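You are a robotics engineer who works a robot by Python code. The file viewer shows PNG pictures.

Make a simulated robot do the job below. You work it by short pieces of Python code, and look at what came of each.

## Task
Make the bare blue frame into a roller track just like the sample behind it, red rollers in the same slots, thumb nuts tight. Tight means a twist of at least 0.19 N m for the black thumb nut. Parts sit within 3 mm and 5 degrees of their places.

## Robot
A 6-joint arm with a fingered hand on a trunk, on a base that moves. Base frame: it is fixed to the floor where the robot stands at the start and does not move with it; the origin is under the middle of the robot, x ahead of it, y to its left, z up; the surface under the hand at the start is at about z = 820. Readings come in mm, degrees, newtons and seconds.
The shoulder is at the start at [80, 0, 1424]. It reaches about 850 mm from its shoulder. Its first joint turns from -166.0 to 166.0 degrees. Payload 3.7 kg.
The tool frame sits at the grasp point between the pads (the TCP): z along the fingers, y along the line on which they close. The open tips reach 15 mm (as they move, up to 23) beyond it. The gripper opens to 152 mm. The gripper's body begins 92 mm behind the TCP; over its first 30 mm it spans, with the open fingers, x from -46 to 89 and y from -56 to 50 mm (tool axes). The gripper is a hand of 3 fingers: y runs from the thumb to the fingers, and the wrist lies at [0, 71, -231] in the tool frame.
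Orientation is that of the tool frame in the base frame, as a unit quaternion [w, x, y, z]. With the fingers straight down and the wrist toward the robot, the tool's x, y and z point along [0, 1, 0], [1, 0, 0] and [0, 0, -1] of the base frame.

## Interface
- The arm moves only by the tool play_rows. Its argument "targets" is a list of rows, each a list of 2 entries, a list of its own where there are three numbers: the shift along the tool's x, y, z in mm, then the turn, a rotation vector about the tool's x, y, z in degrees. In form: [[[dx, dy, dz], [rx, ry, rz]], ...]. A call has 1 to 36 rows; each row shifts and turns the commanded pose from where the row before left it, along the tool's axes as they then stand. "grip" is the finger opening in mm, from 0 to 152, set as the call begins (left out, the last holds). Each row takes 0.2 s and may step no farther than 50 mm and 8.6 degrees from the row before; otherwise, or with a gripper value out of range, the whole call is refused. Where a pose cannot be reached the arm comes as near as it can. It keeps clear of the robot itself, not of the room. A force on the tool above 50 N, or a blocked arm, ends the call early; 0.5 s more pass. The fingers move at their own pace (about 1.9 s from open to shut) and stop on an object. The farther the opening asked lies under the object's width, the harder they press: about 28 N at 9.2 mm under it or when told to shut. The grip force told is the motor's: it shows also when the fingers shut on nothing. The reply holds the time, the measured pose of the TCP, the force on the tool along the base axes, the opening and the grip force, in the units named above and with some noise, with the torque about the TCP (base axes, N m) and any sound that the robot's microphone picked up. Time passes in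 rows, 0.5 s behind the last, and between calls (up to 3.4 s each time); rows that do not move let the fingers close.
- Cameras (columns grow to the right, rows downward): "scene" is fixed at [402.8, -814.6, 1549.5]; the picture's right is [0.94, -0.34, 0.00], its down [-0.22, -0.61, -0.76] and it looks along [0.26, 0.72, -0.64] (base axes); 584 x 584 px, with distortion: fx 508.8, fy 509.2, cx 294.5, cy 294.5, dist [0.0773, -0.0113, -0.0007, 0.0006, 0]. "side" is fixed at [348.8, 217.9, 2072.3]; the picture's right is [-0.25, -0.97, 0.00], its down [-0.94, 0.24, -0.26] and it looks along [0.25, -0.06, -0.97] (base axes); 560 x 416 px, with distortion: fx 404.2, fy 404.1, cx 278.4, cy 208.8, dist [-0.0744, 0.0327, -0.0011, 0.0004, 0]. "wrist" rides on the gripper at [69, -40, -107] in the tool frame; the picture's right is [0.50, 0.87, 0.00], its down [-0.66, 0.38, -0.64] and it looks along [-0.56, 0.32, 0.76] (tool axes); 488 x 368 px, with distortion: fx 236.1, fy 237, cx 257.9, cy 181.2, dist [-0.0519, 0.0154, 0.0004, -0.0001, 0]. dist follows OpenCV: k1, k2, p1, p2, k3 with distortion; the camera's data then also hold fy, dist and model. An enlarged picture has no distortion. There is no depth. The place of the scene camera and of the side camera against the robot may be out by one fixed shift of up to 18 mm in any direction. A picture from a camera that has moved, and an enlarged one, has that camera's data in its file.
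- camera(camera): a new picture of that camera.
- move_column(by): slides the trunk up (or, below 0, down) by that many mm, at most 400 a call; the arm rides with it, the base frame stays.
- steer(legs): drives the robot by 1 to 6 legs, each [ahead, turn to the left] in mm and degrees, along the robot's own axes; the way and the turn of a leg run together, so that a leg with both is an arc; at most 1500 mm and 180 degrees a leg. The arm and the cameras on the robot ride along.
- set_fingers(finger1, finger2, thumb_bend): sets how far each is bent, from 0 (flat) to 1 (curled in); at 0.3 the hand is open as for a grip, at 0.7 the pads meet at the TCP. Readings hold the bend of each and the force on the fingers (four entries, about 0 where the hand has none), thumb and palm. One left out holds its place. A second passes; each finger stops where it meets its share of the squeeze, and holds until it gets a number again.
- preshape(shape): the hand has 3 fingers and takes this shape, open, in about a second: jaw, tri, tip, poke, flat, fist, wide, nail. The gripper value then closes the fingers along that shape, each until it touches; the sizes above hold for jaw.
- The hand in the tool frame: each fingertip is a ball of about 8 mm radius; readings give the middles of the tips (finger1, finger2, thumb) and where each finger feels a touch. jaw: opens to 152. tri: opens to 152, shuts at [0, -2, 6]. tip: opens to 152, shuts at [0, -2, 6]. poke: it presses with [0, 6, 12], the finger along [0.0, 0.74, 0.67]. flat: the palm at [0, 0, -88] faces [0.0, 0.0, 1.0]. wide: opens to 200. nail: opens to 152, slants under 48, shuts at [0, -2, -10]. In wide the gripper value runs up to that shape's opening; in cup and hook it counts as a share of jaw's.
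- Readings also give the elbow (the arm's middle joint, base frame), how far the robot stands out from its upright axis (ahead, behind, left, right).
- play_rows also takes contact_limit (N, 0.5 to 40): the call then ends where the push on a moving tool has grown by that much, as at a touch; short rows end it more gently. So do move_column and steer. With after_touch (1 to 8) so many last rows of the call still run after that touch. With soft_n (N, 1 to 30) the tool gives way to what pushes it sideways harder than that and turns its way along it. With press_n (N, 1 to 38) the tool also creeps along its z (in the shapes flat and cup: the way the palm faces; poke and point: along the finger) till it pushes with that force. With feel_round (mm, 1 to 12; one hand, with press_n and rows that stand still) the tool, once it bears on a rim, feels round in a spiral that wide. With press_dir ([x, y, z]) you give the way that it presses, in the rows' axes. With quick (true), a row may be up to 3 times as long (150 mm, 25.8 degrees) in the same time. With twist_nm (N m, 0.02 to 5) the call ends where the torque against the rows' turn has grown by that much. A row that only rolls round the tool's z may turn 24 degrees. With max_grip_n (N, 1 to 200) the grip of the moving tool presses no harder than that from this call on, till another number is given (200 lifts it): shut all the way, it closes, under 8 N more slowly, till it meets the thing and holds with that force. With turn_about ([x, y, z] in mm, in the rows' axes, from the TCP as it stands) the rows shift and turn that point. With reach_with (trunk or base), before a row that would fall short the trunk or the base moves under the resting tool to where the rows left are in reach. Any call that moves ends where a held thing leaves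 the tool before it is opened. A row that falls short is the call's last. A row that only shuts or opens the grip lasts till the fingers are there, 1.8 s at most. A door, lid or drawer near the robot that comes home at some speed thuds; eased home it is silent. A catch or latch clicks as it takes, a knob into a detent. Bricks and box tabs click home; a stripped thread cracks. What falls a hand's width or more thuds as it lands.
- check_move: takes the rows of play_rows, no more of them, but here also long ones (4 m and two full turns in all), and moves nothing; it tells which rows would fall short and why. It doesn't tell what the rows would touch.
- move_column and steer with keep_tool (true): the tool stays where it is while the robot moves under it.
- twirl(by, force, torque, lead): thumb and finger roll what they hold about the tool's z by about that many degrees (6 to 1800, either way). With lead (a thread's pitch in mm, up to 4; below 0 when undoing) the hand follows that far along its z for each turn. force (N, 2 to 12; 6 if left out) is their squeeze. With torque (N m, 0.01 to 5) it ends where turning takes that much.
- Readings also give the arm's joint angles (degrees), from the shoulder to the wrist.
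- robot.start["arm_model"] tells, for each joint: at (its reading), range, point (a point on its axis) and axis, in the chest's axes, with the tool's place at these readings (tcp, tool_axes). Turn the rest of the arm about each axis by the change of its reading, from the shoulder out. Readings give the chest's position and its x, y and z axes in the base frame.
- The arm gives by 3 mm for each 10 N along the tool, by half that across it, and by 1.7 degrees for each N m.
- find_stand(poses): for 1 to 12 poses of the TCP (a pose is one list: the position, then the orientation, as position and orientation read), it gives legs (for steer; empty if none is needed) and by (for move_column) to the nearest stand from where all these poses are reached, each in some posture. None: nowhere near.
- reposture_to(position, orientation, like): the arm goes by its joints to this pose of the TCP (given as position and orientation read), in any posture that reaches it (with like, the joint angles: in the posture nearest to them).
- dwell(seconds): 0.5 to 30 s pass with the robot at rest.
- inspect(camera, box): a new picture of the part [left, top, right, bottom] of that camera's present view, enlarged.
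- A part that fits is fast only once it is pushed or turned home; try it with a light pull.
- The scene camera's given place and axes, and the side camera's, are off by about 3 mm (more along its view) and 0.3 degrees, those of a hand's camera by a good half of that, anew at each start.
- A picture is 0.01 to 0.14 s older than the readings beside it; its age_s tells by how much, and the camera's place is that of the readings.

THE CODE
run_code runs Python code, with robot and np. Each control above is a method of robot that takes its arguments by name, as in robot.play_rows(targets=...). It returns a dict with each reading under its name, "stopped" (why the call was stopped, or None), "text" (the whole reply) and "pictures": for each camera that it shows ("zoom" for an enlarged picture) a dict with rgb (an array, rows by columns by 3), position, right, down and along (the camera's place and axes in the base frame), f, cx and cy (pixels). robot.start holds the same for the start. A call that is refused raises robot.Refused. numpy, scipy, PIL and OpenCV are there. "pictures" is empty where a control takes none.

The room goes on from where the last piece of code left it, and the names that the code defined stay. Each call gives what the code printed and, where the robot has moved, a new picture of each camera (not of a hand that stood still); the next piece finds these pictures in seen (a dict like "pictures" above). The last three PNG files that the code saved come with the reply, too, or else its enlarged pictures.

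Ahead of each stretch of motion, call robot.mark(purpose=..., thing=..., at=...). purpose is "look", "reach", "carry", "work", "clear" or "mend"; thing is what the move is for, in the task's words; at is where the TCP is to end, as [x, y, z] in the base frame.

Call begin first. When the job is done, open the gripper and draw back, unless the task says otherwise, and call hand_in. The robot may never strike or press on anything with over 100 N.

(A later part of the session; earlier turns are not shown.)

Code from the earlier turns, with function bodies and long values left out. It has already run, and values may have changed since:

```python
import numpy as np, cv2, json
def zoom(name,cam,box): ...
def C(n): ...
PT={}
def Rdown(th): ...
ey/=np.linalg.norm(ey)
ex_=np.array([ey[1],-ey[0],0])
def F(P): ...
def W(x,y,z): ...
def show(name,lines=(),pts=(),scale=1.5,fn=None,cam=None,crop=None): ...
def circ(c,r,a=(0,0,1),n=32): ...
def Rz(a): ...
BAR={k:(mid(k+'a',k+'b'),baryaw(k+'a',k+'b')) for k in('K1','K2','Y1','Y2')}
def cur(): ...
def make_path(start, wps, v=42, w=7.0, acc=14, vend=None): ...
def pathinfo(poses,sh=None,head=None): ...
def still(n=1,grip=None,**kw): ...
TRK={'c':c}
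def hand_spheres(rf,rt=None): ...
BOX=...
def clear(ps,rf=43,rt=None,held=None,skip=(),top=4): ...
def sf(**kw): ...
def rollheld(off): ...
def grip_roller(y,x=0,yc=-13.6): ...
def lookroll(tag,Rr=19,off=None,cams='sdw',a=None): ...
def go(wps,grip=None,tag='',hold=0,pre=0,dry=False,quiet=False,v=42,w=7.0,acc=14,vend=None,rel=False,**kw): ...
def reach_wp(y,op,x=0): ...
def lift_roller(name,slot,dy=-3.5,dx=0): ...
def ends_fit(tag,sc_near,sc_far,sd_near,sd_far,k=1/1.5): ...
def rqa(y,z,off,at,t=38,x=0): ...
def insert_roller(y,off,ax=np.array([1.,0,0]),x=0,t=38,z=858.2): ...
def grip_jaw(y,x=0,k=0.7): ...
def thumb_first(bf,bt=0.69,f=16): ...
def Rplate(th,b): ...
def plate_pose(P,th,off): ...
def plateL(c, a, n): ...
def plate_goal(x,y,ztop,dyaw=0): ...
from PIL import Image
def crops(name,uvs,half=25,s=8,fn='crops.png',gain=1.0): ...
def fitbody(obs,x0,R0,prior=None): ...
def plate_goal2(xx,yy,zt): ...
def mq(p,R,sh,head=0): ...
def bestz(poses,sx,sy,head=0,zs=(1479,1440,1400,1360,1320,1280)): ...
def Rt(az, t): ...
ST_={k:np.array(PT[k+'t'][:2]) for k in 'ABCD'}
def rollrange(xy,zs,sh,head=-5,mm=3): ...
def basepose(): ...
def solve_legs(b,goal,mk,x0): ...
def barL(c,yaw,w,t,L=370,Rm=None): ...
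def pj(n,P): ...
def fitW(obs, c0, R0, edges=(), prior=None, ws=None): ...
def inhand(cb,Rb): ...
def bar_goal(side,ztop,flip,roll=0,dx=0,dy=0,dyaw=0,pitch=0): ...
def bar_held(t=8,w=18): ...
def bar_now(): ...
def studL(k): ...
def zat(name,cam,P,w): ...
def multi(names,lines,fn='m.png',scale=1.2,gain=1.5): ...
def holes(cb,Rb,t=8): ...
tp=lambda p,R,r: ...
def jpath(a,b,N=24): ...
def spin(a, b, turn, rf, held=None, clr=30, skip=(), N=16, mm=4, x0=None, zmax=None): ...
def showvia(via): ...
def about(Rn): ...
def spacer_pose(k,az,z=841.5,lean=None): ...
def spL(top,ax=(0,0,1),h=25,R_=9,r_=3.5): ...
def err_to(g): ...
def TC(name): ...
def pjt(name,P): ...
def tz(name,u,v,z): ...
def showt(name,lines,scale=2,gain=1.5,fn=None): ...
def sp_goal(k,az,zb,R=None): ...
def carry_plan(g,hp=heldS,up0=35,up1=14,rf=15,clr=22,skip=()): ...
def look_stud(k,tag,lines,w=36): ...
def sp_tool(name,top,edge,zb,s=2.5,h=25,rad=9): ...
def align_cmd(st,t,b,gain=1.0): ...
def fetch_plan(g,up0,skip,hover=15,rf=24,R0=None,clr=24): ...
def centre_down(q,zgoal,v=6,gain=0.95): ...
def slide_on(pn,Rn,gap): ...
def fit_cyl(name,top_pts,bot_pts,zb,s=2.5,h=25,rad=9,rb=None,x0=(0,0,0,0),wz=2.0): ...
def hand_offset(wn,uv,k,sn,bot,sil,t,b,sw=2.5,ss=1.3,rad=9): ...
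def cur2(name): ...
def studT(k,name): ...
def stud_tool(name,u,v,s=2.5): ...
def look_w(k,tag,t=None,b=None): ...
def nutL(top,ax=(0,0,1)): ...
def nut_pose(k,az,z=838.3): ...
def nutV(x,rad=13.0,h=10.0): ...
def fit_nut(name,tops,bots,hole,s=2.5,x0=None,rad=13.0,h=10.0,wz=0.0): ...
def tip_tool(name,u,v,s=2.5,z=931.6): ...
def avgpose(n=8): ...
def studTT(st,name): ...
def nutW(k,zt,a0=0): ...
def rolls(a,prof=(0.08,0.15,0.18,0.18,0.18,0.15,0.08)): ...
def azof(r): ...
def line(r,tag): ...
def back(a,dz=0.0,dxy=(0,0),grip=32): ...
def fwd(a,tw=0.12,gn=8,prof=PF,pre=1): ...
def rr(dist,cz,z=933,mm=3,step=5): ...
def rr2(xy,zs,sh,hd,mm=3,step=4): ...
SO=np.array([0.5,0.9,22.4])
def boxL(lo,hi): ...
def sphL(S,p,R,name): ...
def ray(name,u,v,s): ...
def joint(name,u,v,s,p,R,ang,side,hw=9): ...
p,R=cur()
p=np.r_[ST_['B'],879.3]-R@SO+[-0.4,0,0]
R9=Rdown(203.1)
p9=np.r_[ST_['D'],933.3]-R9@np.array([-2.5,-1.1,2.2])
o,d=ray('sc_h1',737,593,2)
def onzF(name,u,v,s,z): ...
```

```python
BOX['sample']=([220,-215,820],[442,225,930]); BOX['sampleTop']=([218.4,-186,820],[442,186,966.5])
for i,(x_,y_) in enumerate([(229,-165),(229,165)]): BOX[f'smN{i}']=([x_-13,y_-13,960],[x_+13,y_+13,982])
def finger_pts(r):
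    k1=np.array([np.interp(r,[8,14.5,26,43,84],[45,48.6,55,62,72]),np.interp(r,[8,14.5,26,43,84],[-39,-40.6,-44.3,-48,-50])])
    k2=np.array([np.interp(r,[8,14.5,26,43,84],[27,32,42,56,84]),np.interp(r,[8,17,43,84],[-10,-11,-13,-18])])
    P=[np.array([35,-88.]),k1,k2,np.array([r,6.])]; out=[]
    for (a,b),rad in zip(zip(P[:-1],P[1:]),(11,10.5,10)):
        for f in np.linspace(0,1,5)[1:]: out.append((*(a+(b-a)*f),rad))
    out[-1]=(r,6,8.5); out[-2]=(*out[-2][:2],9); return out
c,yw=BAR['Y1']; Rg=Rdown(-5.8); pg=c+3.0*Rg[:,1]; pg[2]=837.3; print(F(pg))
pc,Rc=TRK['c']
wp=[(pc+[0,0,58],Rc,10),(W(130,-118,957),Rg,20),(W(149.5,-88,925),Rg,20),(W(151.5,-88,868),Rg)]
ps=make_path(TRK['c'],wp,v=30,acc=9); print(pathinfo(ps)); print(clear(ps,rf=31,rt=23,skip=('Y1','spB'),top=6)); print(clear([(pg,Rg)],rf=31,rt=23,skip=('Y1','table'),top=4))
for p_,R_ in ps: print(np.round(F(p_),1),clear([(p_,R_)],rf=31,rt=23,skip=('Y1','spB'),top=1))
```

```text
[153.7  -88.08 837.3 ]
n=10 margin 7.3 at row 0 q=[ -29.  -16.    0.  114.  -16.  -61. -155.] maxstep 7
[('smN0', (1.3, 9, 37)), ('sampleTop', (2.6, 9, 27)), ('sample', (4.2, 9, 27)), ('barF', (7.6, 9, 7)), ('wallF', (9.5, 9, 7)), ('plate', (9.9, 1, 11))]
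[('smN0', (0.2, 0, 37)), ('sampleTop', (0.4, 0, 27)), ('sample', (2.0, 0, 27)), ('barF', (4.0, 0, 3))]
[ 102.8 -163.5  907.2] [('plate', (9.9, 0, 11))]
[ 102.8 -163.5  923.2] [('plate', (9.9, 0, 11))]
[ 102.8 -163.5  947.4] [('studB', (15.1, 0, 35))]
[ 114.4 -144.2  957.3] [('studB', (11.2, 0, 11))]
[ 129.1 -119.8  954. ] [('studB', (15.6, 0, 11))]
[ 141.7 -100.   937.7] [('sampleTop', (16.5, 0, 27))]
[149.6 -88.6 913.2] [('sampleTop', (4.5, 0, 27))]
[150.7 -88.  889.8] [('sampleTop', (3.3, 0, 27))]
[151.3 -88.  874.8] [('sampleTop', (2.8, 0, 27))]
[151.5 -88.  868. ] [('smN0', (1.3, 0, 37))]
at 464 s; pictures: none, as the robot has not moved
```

```python
robot.mark(purpose='clear',thing='white spacer',at=[float(v) for v in pc+[0,0,58]])
r=sf(finger1=0.58,finger2=0.58,thumb_bend=0.615)
robot.mark(purpose='reach',thing='yellow rail',at=[float(v) for v in pg])
wp=[(pc+[0,0,58],Rc,10,18),(W(130,-118,957),Rg,20,24),(W(147,-88,925),Rg,20,18),(W(150.5,-88,866),Rg,0,14)]
r=go(wp,v=24,acc=8,hold=3,contact_limit=None) if False else go(wp,v=24,acc=8,hold=3)
zoom('w_y1a','wrist',[150,70,370,236]); p,R=cur(); p2,R2=cur2('w_y1a'); print(R.T@(c-p),R2.T@(c-p2),F(p2))
pm=(p+p2)/2
showt('w_y1a',[np.array([R.T@(q-pm) for q in l]) for l in barL(c,yw,20.4,12)],scale=2.5)
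zat('sc_y1a','scene',p+[0,0,30],75); multi(['sc_y1a'],[],scale=2,gain=2.0,fn='m2.png')
```

```text
t 465.0 stop None | p [688.  -53.7 900.5] F() [ 101.43 -164.91  900.5 ] thumb az -0.97 z [-0.0085, 0.0001, -1.0] | force [-0.3, -0.2, -0.9] M [-0.04, 0.04, 0.01] | w 25.3 gf 0.0 [0.0, 0.0, 0.1, 0.1, 0.1, 0.1] tips [[18.7, 10.9, 6.4], [-19.1, 10.8, 4.7], [0.6, -25.5, 5.8]] q [-28.9, -16.4, 0.0, 112.5, -16.1, -59.6, -154.1] chest [352.2, -115.1, 1475.4]
   touch None bend [0.63, 0.63, 0.61]
t 468.6 stop None | p [742.5  19.4 866.2] F() [149.03 -87.14 866.2 ] thumb az -5.68 z [-0.004, 0.0044, -1.0] | force [0.5, 0.0, 0.2] M [0.0, -0.01, -0.01] | w 34.9 gf 0.0 [0.0, 0.0, 0.1, 0.0, 0.0, 0.0] tips [[27.7, 16.2, 5.9], [-27.8, 16.4, 6.5], [0.6, -25.5, 5.8]] q [-39.5, -2.1, 0.0, 91.8, -27.0, -59.1, -134.6] chest [352.2, -115.0, 1475.4]
   n 17 stop None err [-1.39  0.99  0.2 ] rot err [0.26 0.23 0.12] | vs cmd [-1.39  0.99  0.2 ]
[ 1.05 -7.82 32.45] [ 2.06 -8.57 30.71] [148.2  -86.06 864.45]
at 469 s; pictures: scene, wrist, side, ot_w_y1a.png
```

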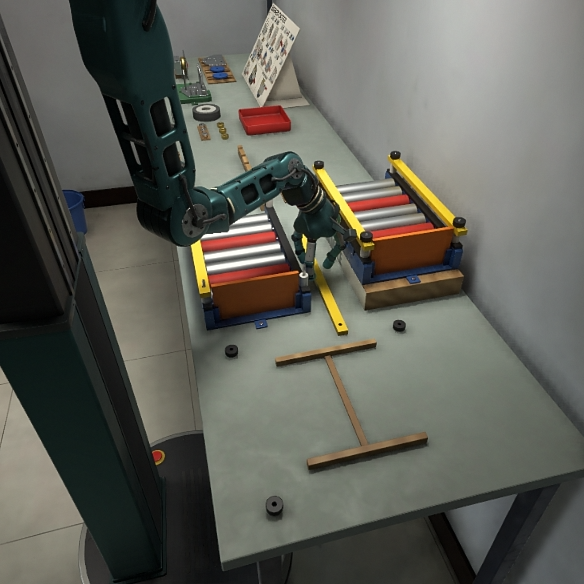

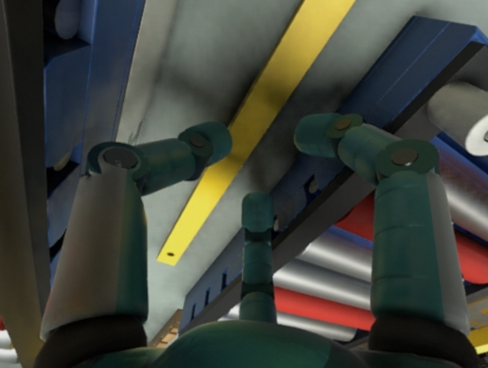

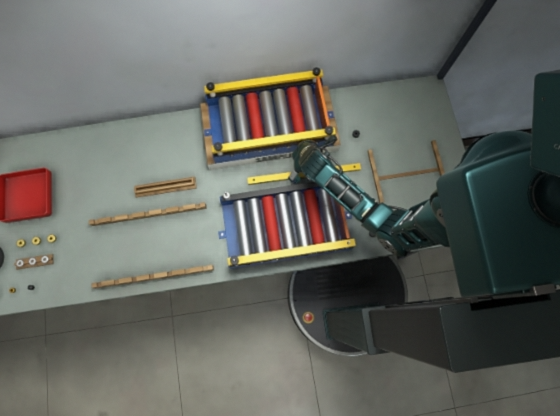

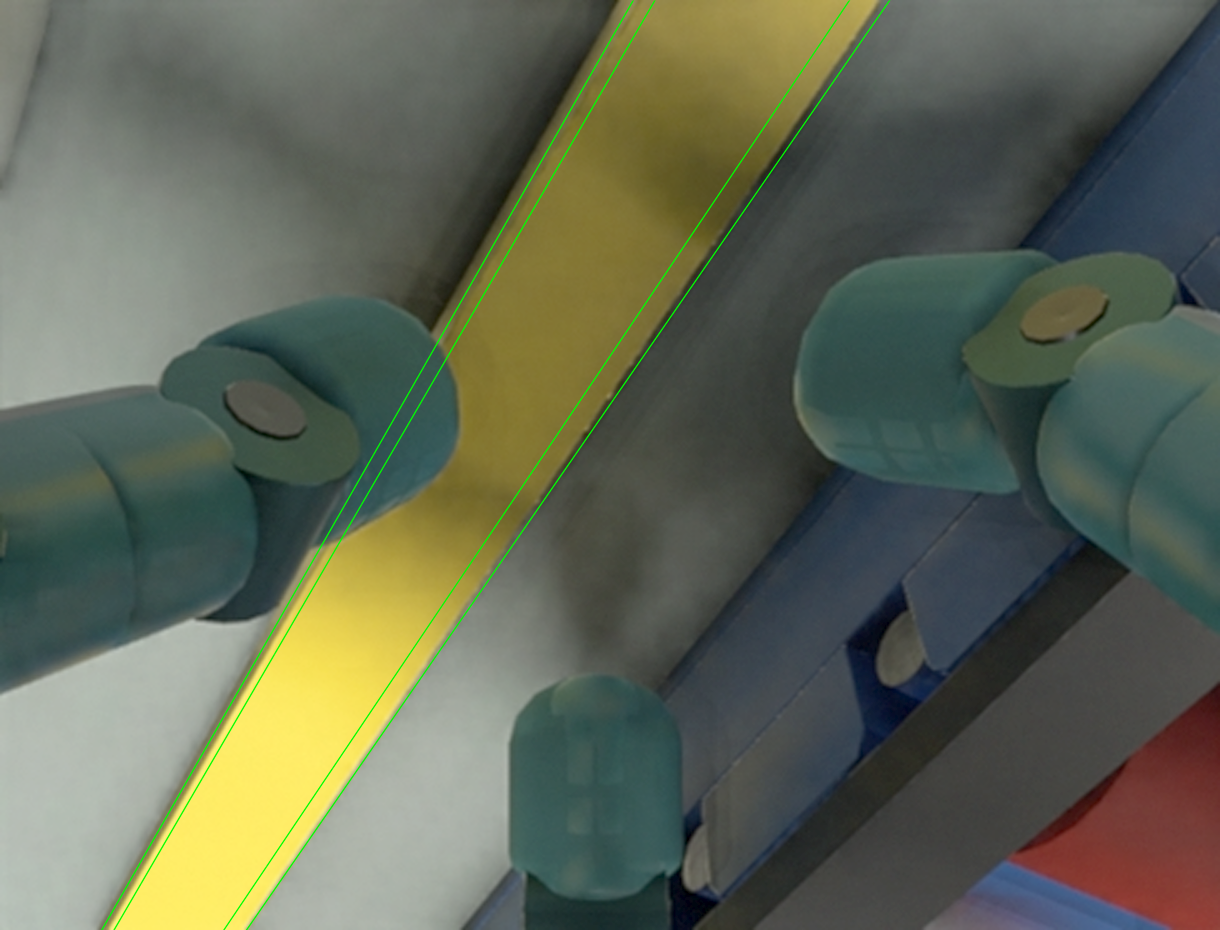

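```python
pc,Rc=TRK['c']; d=5.4*ex_-1.0*ey
r=go([(pc+d+[0,0,-10],Rc,3,6),(pc+d+[0,0,-23],Rc,1,5),(pc+d+[0,0,-28.7],Rc,0,2.5)],v=6,acc=4,contact_limit=3,hold=1); print(r.get('touch'))
zoom('w_y1b','wrist',[150,70,370,236]); p,R=cur(); p2,R2=cur2('w_y1b'); print(R.T@(c-p),R2.T@(c-p2),F(p2))
pm=(p+p2)/2
showt('w_y1b',[np.array([R.T@(q-pm) for q in l]) for l in barL(c,yw,20.4,12)],scale=2.5)
zat('sc_y1b','scene',p+[0,0,40],50); multi(['sc_y1b'],[],scale=1.6,gain=2.0,fn='m2.png')
```

```text
t 470.6 stop stopped in row 7: the force on the tool changed by as much as was asked; the commanded pose now lies on the row's line, as far along as the tool got | p [747.7  15.8 844.7] F() [154.54 -90.25 844.7 ] thumb az -5.68 z [0.0001, 0.0028, -1.0] | force [-2.1, 0.4, -0.5] M [0.0, -0.06, 0.01] | w 35.7 gf 0.9 [0.1, 0.0, 0.0, 0.0, 2.0, 0.1] tips [[27.7, 16.2, 5.9], [-27.8, 16.4, 6.5], [-0.2, -26.0, 5.9]] q [-38.7, -1.1, 0.0, 85.9, -28.2, -54.4, -132.7] chest [351.2, -114.8, 1475.6]
   n 9 stop stopped in row 7: the force on the tool changed by as much as was asked; the commanded pose now lies on the row's line, as far along as the tool got err [-1.47 -1.12  7.4 ] rot err [ 0.16 -0.01  0.12] | vs cmd [-1.47 -1.12  7.4 ]
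[None, None, [-0.3, -67.0, -43.4]]
[-2.12 -2.15 10.99] [-0.36 -4.44  9.53] [152.25 -88.46 843.24]
at 471 s; pictures: scene, wrist, side, ot_w_y1b.png, m2.png
```

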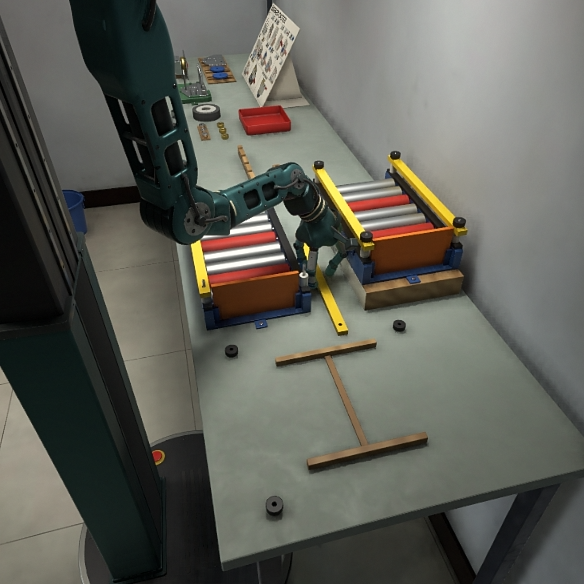

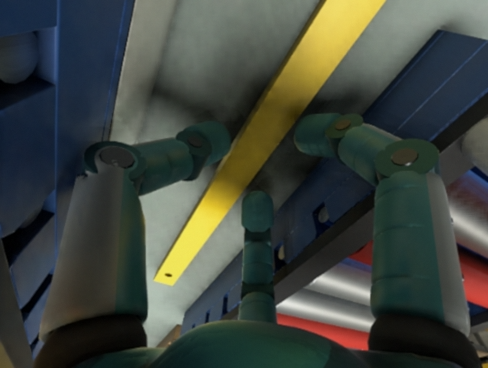

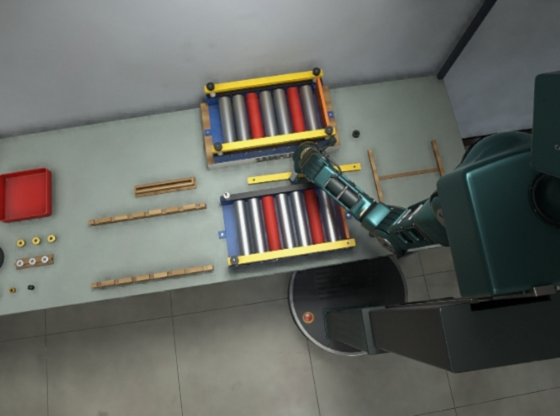

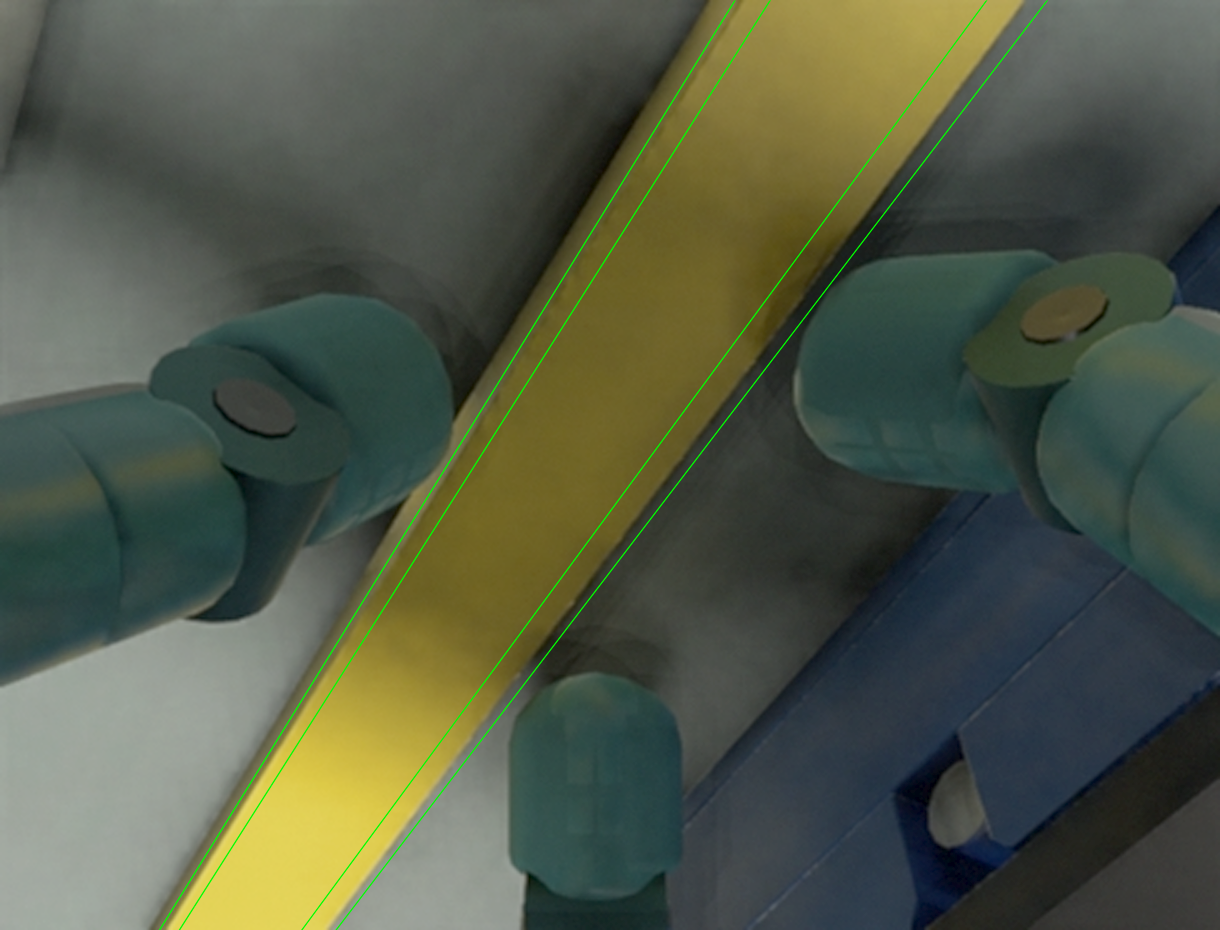

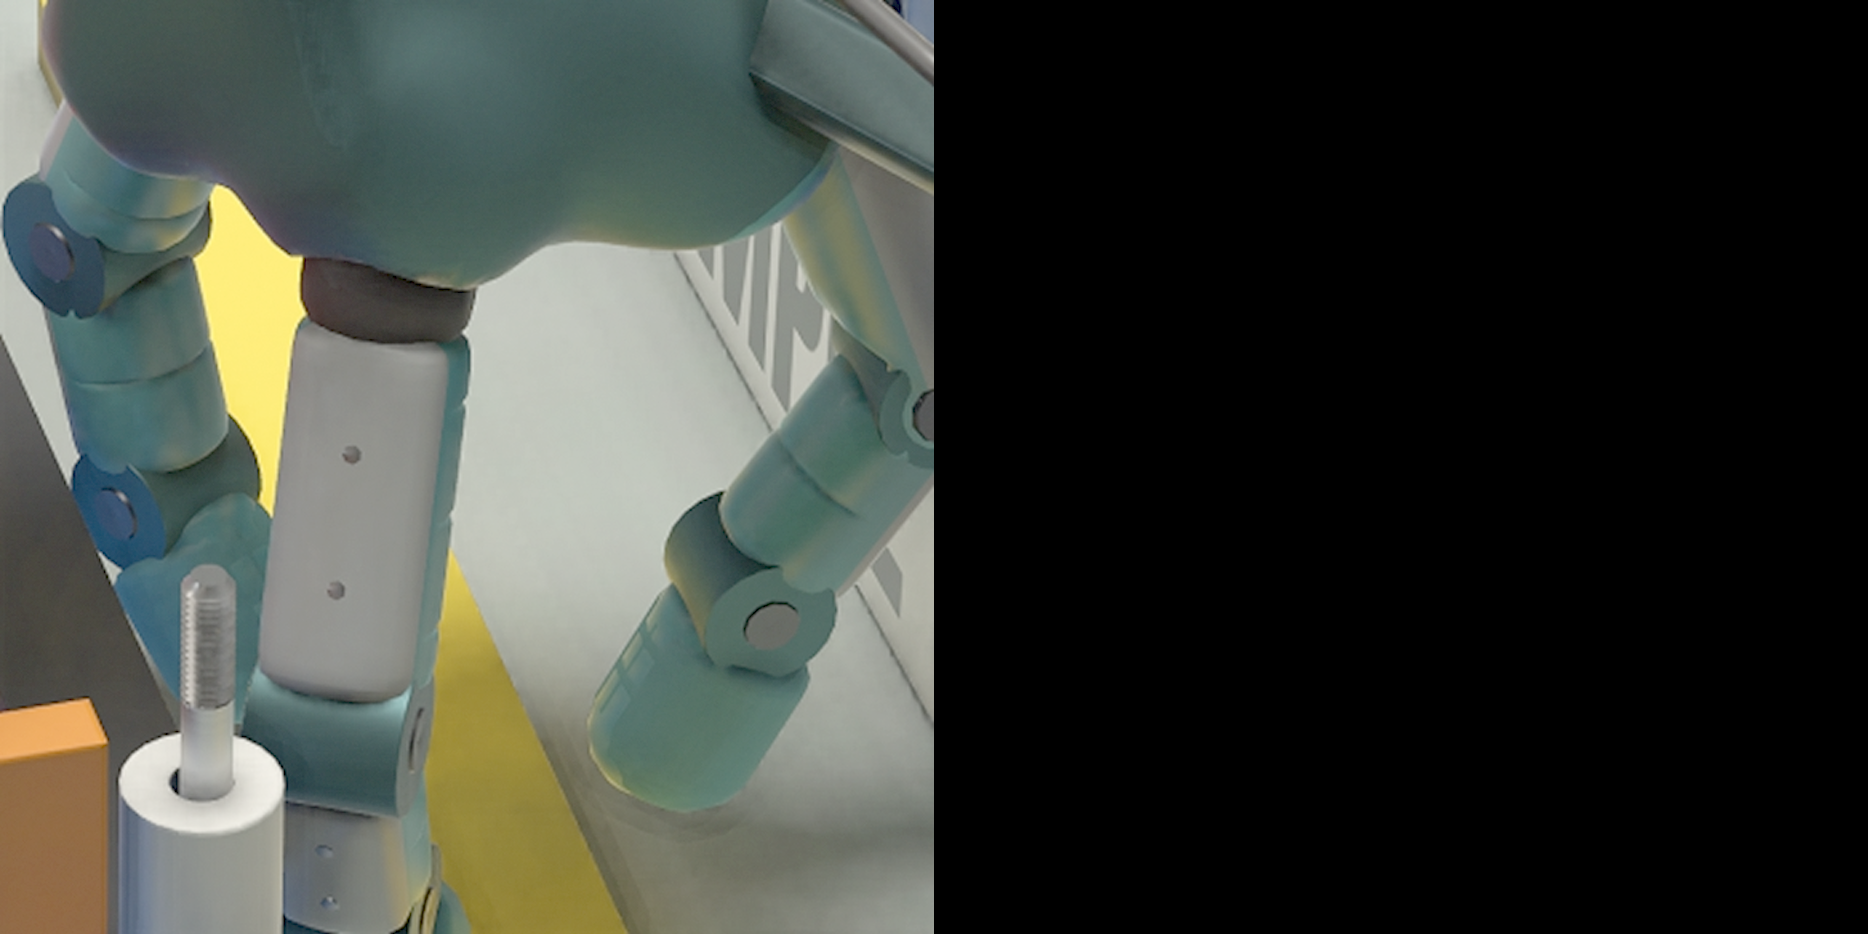

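```python
pc,Rc=TRK['c']; d=-1.5*ex_
r=go([(pc+d+[0,0,-1.5],Rc,1,1.5),(pc+d+[0,0,-7.0],Rc,0,2.2)],v=3,acc=4,contact_limit=4,hold=1,grip=32,max_grip_n=8); print(r.get('touch'))
zoom('w_y1c','wrist',[150,70,370,236]); p,R=cur(); p2,R2=cur2('w_y1c'); print(R.T@(c-p),R2.T@(c-p2),F(p2))
pm=(p+p2)/2
showt('w_y1c',[np.array([R.T@(q-pm) for q in l]) for l in barL(c,yw,20.4,12)],scale=2.5)
zat('sc_y1c','scene',p+[10,0,20],50); multi(['sc_y1c'],[],scale=1.6,gain=2.0,fn='m2.png')
```

```text
t 471.8 stop None | p [746.6  15.1 836.9] F() [153.5  -91.04 836.9 ] thumb az -5.75 z [-0.0027, 0.003, -1.0] | force [0.1, -0.5, 0.5] M [0.04, 0.0, 0.02] | w 32.6 gf 0.1 [0.2, 0.0, 0.0, 0.0, 0.0, 0.0] tips [[21.8, 12.1, 6.4], [-21.9, 12.0, 5.7], [0.3, -25.4, 5.7]] q [-38.8, -0.7, 0.0, 83.9, -28.6, -53.0, -131.8] chest [352.3, -115.2, 1476.3]
   n 5 stop None err [ 0.39 -0.84 -0.8 ] rot err [ 0.01  0.16 -0.08] | vs cmd [ 0.39 -0.84 -0.8 ]
None
[-2.95 -3.18  3.18] [-0.11 -5.18  1.83] [151.52 -88.17 835.56]
at 472 s; pictures: scene, wrist, side, ot_w_y1c.png, m2.png
```

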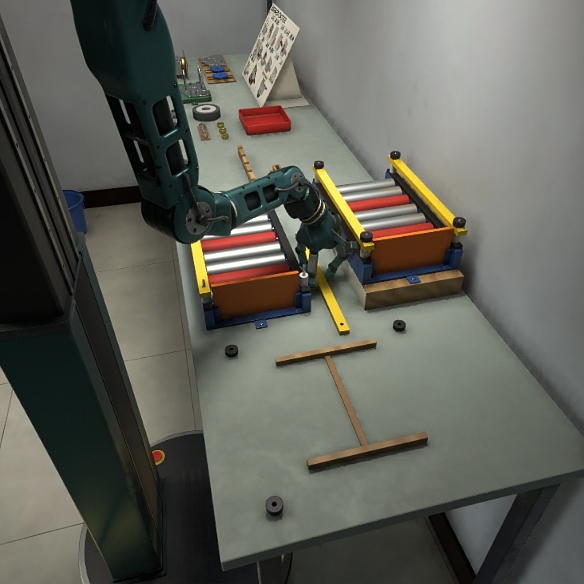

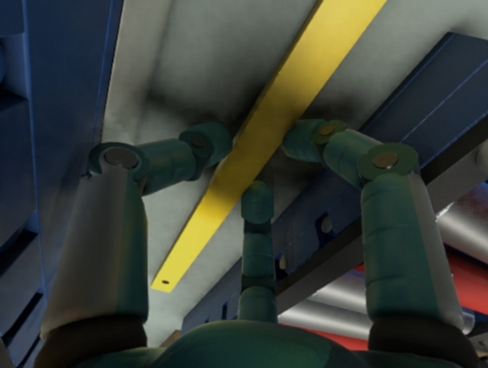

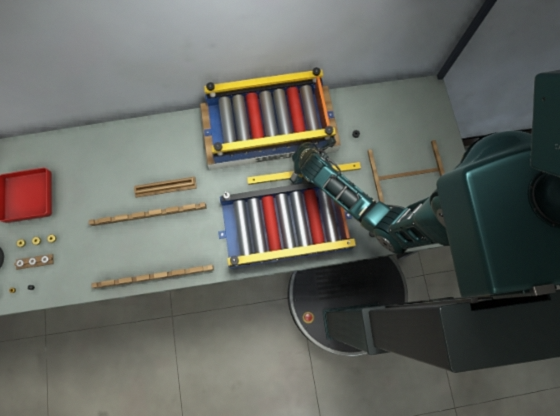

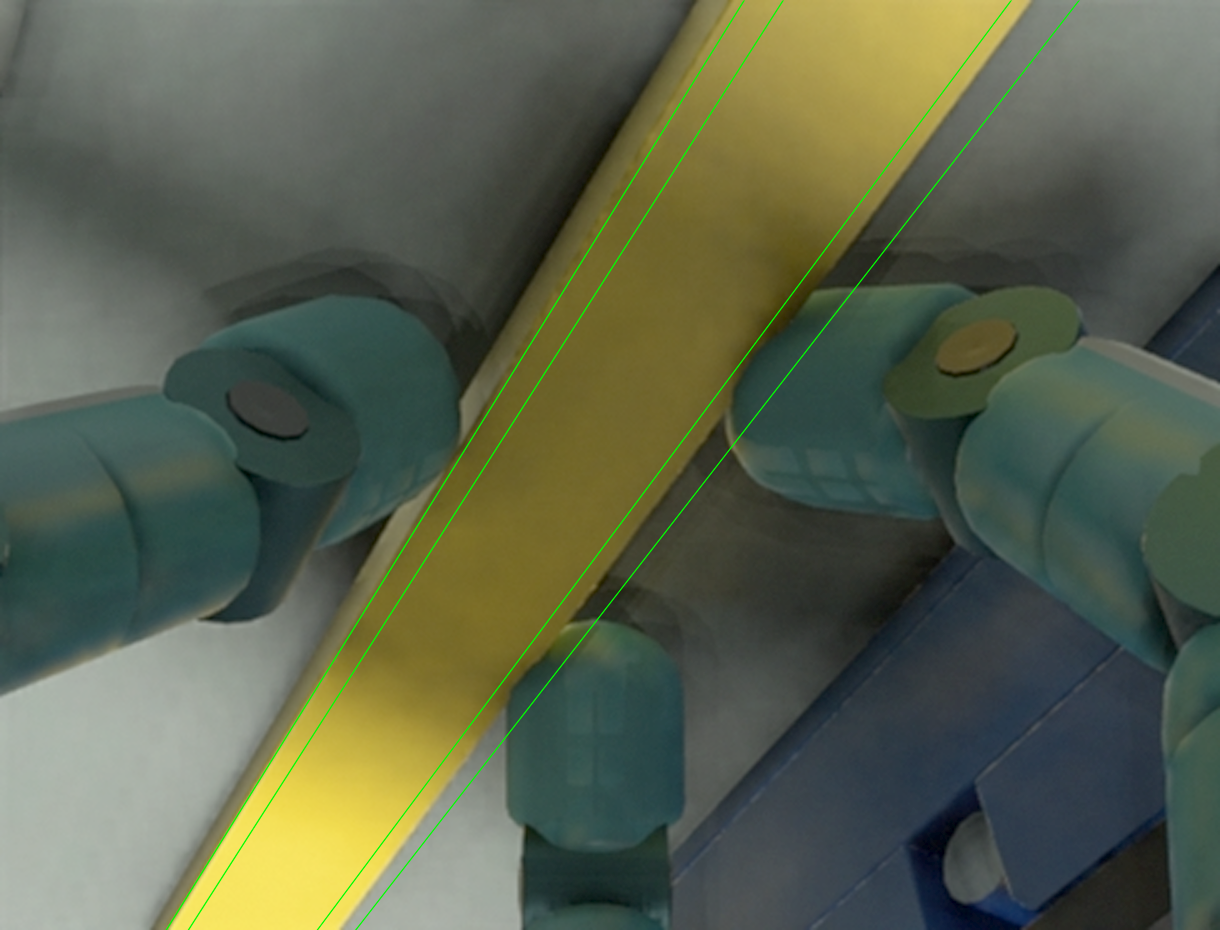

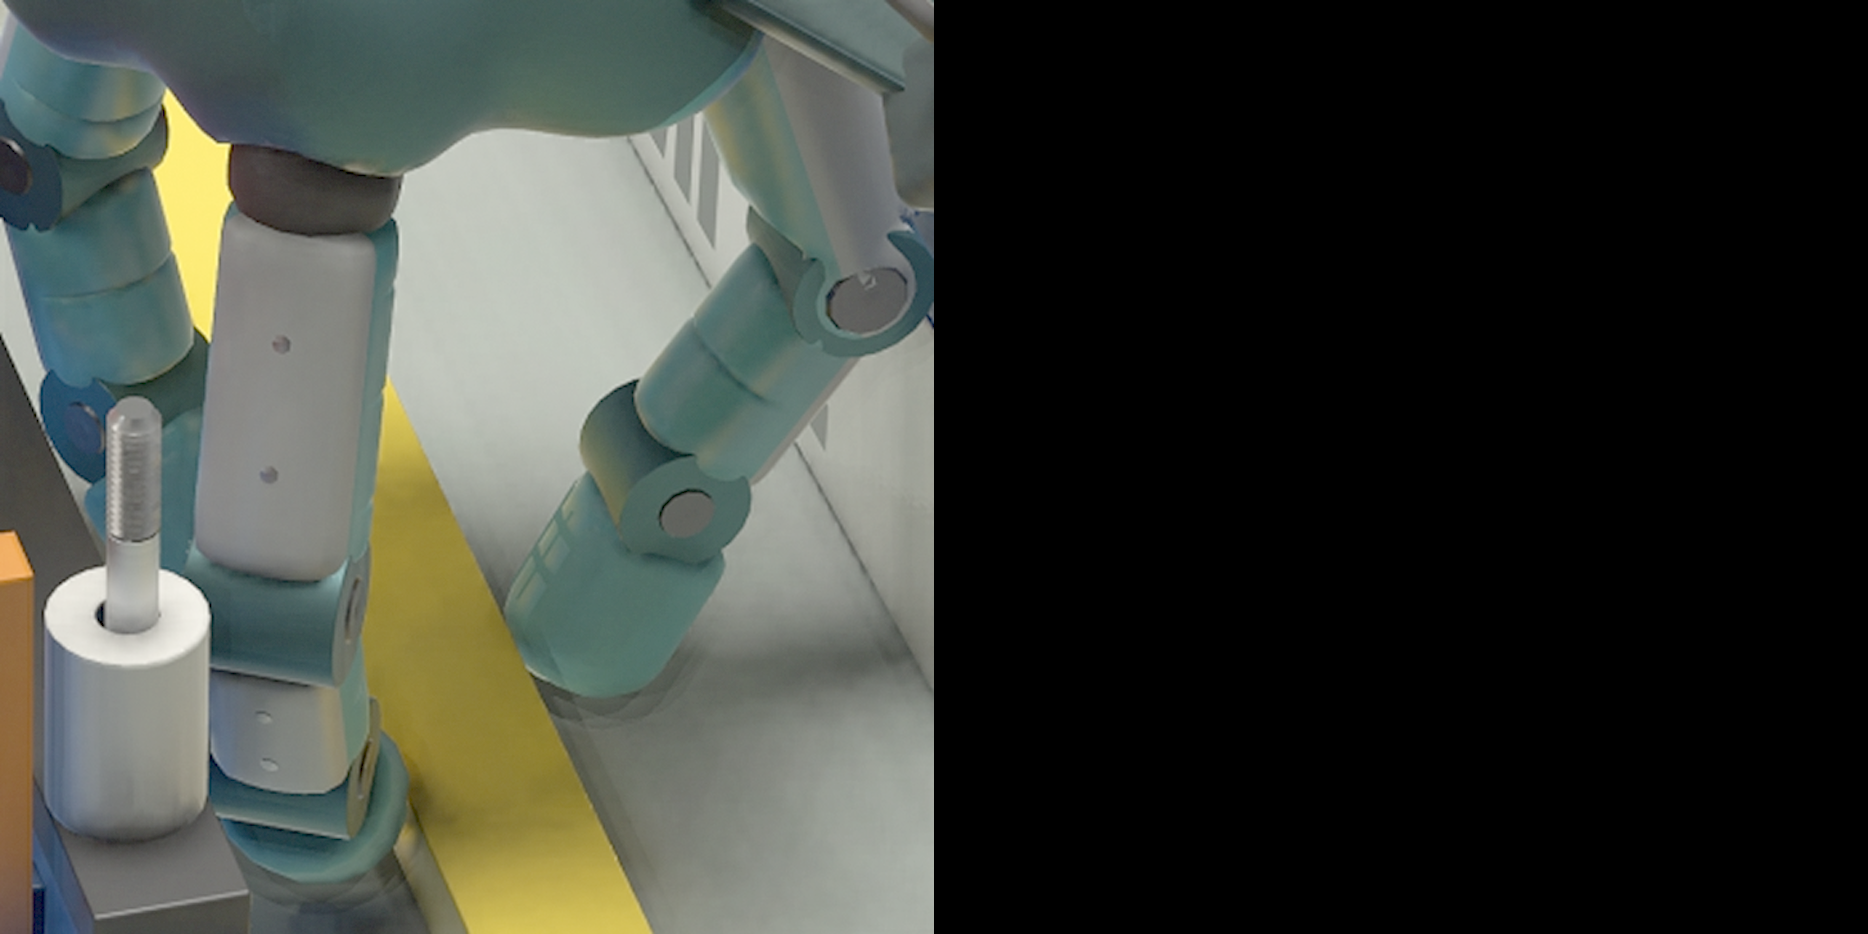

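```python
r=still(5,grip=21,max_grip_n=9); print(r.get('touch'),r['bend'])
zoom('w_y1d','wrist',[150,70,370,236]); showt('w_y1d',[np.array([R.T@(q-pm) for q in l]) for l in barL(c,yw,20.4,12)],scale=2.5)
```

```text
t 473.3 stop None | p [746.8  15.1 836.7] F() [153.7  -91.03 836.7 ] thumb az -5.75 z [-0.0027, 0.003, -1.0] | force [-0.6, -0.2, -0.3] M [0.0, 0.0, 0.01] | w 28.1 gf 8.9 [4.7, 4.6, 0.0, 0.0, 9.1, 0.0] tips [[15.3, 9.0, 5.4], [-15.0, 8.6, 4.7], [0.2, -23.8, 5.6]] q [-38.7, -0.7, 0.0, 83.9, -28.6, -53.0, -131.8] chest [352.5, -115.1, 1476.3]
[[16.5, 3.3, 5.2], [-14.4, 3.0, 4.9], [0.2, -17.6, 6.3]] [0.65, 0.66, 0.62]
at 473 s; pictures: scene, wrist, side, ot_w_y1d.png
```

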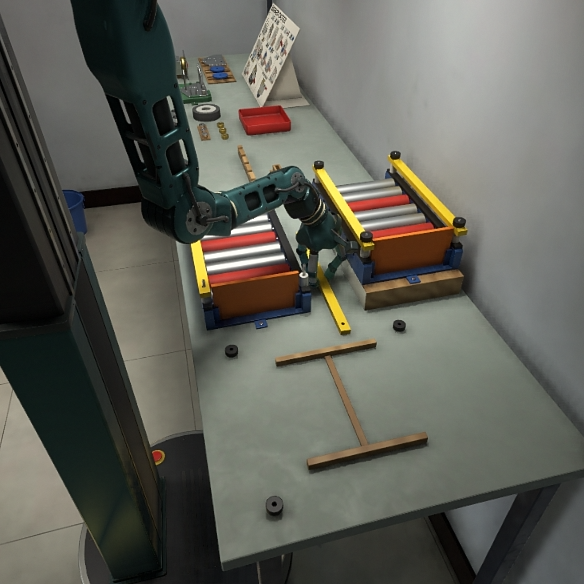

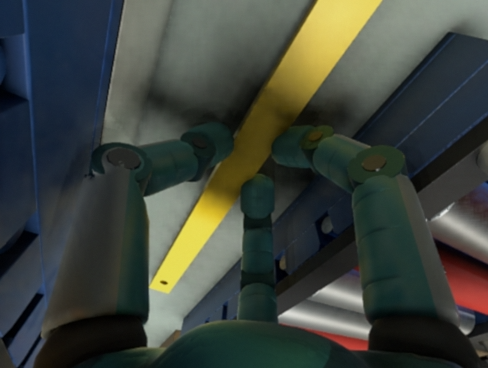

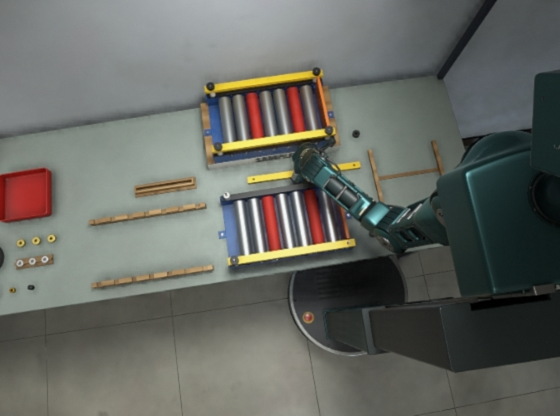

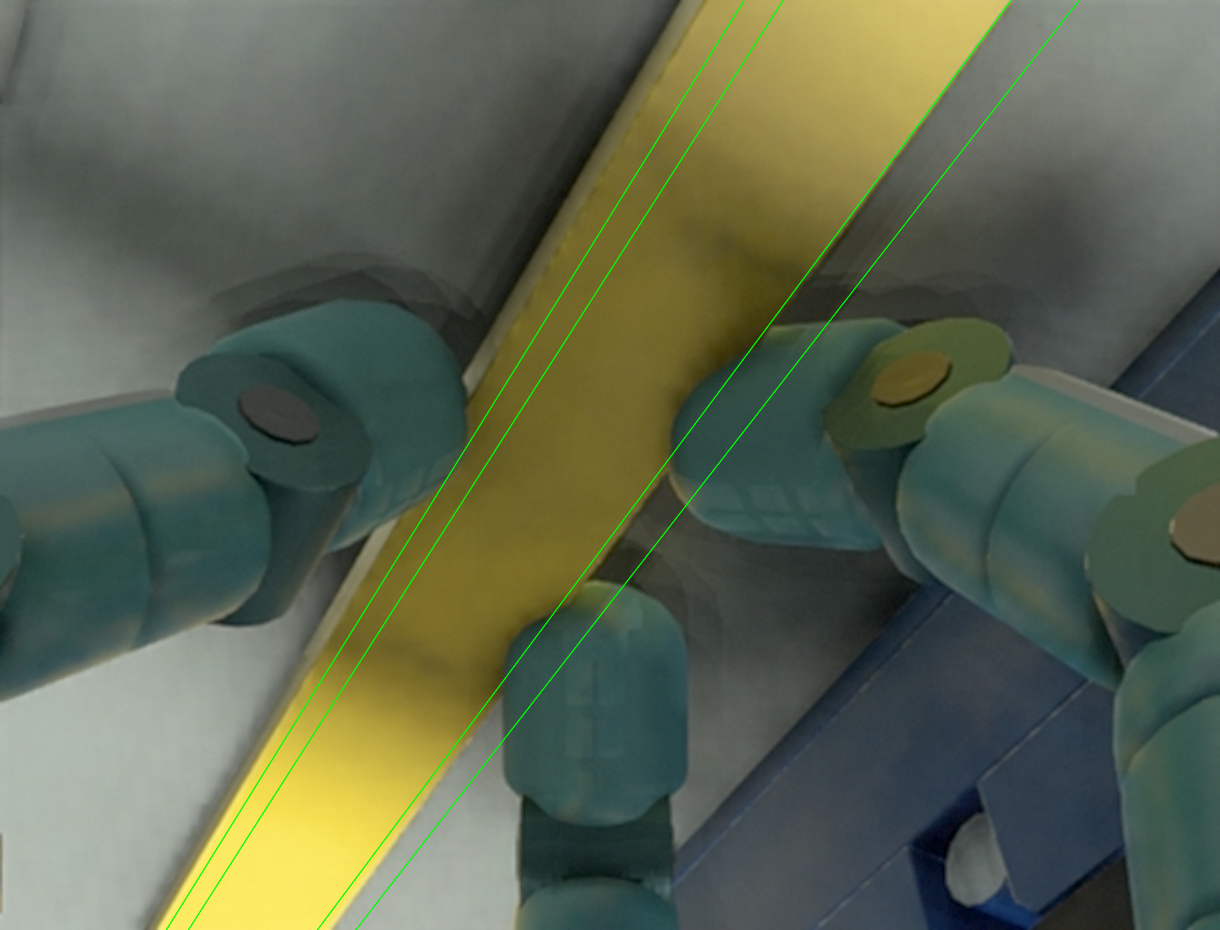

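```python
pc,Rc=TRK['c']
robot.mark(purpose='carry',thing='yellow rail',at=[round(float(v),1) for v in W(94,0,919.5)])
r=go([(pc-1.0*ex_+[0,0,10],Rc,4,5),(pc-6*ex_+[0,0,40],Rc,0,9)],v=9,acc=4,hold=1); print(r.get('touch'))
zoom('w_y1e','wrist',[150,70,370,236]); p,R=cur(); p2,R2=cur2('w_y1e'); pm2=(p+p2)/2
c0=pm2+R@np.array([0,-7.3,2.8])
showt('w_y1e',[np.array([R.T@(q-pm2) for q in l]) for l in barL(c0,-5.8,20.4,12)],scale=2)
zoom('w_y1g','wrist',[130,250,210,310])
zat('sc_y1f','scene',c0+Rz(yw)@[0,-170,0],50); zat('sd_y1f','side',c0+Rz(yw)@[0,-170,0],50); zat('sd_y1g','side',c0+Rz(yw)@[0,170,0],50)
multi(['w_y1g','sd_y1f','sc_y1f','sd_y1g'],barL(c0,-5.8,20.4,12),scale=1,gain=1.3)
```

```text
t 475.4 stop None | p [740.7  15.  878.5] F() [147.64 -91.68 878.5 ] thumb az -5.75 z [-0.0027, 0.003, -1.0] | force [-0.1, 0.0, -1.3] M [-0.02, -0.01, -0.01] | w 28.2 gf 9.1 [4.8, 4.7, 0.0, 0.1, 9.4, 0.1] tips [[15.3, 9.0, 5.4], [-15.0, 8.6, 4.7], [0.2, -23.8, 5.6]] q [-39.5, -2.9, 0.0, 95.2, -26.2, -61.6, -136.1] chest [352.5, -115.1, 1476.3]
   n 8 stop None err [ 0.47 -1.48  0.8 ] rot err [ 0.01  0.16 -0.08] | vs cmd [ 0.47 -1.48  0.8 ]
[[15.5, 3.0, 4.8], [-15.1, 3.0, 4.5], [0.1, -17.5, 6.3]]
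at 475 s; pictures: scene, wrist, side, ot_w_y1e.png, m.png
```

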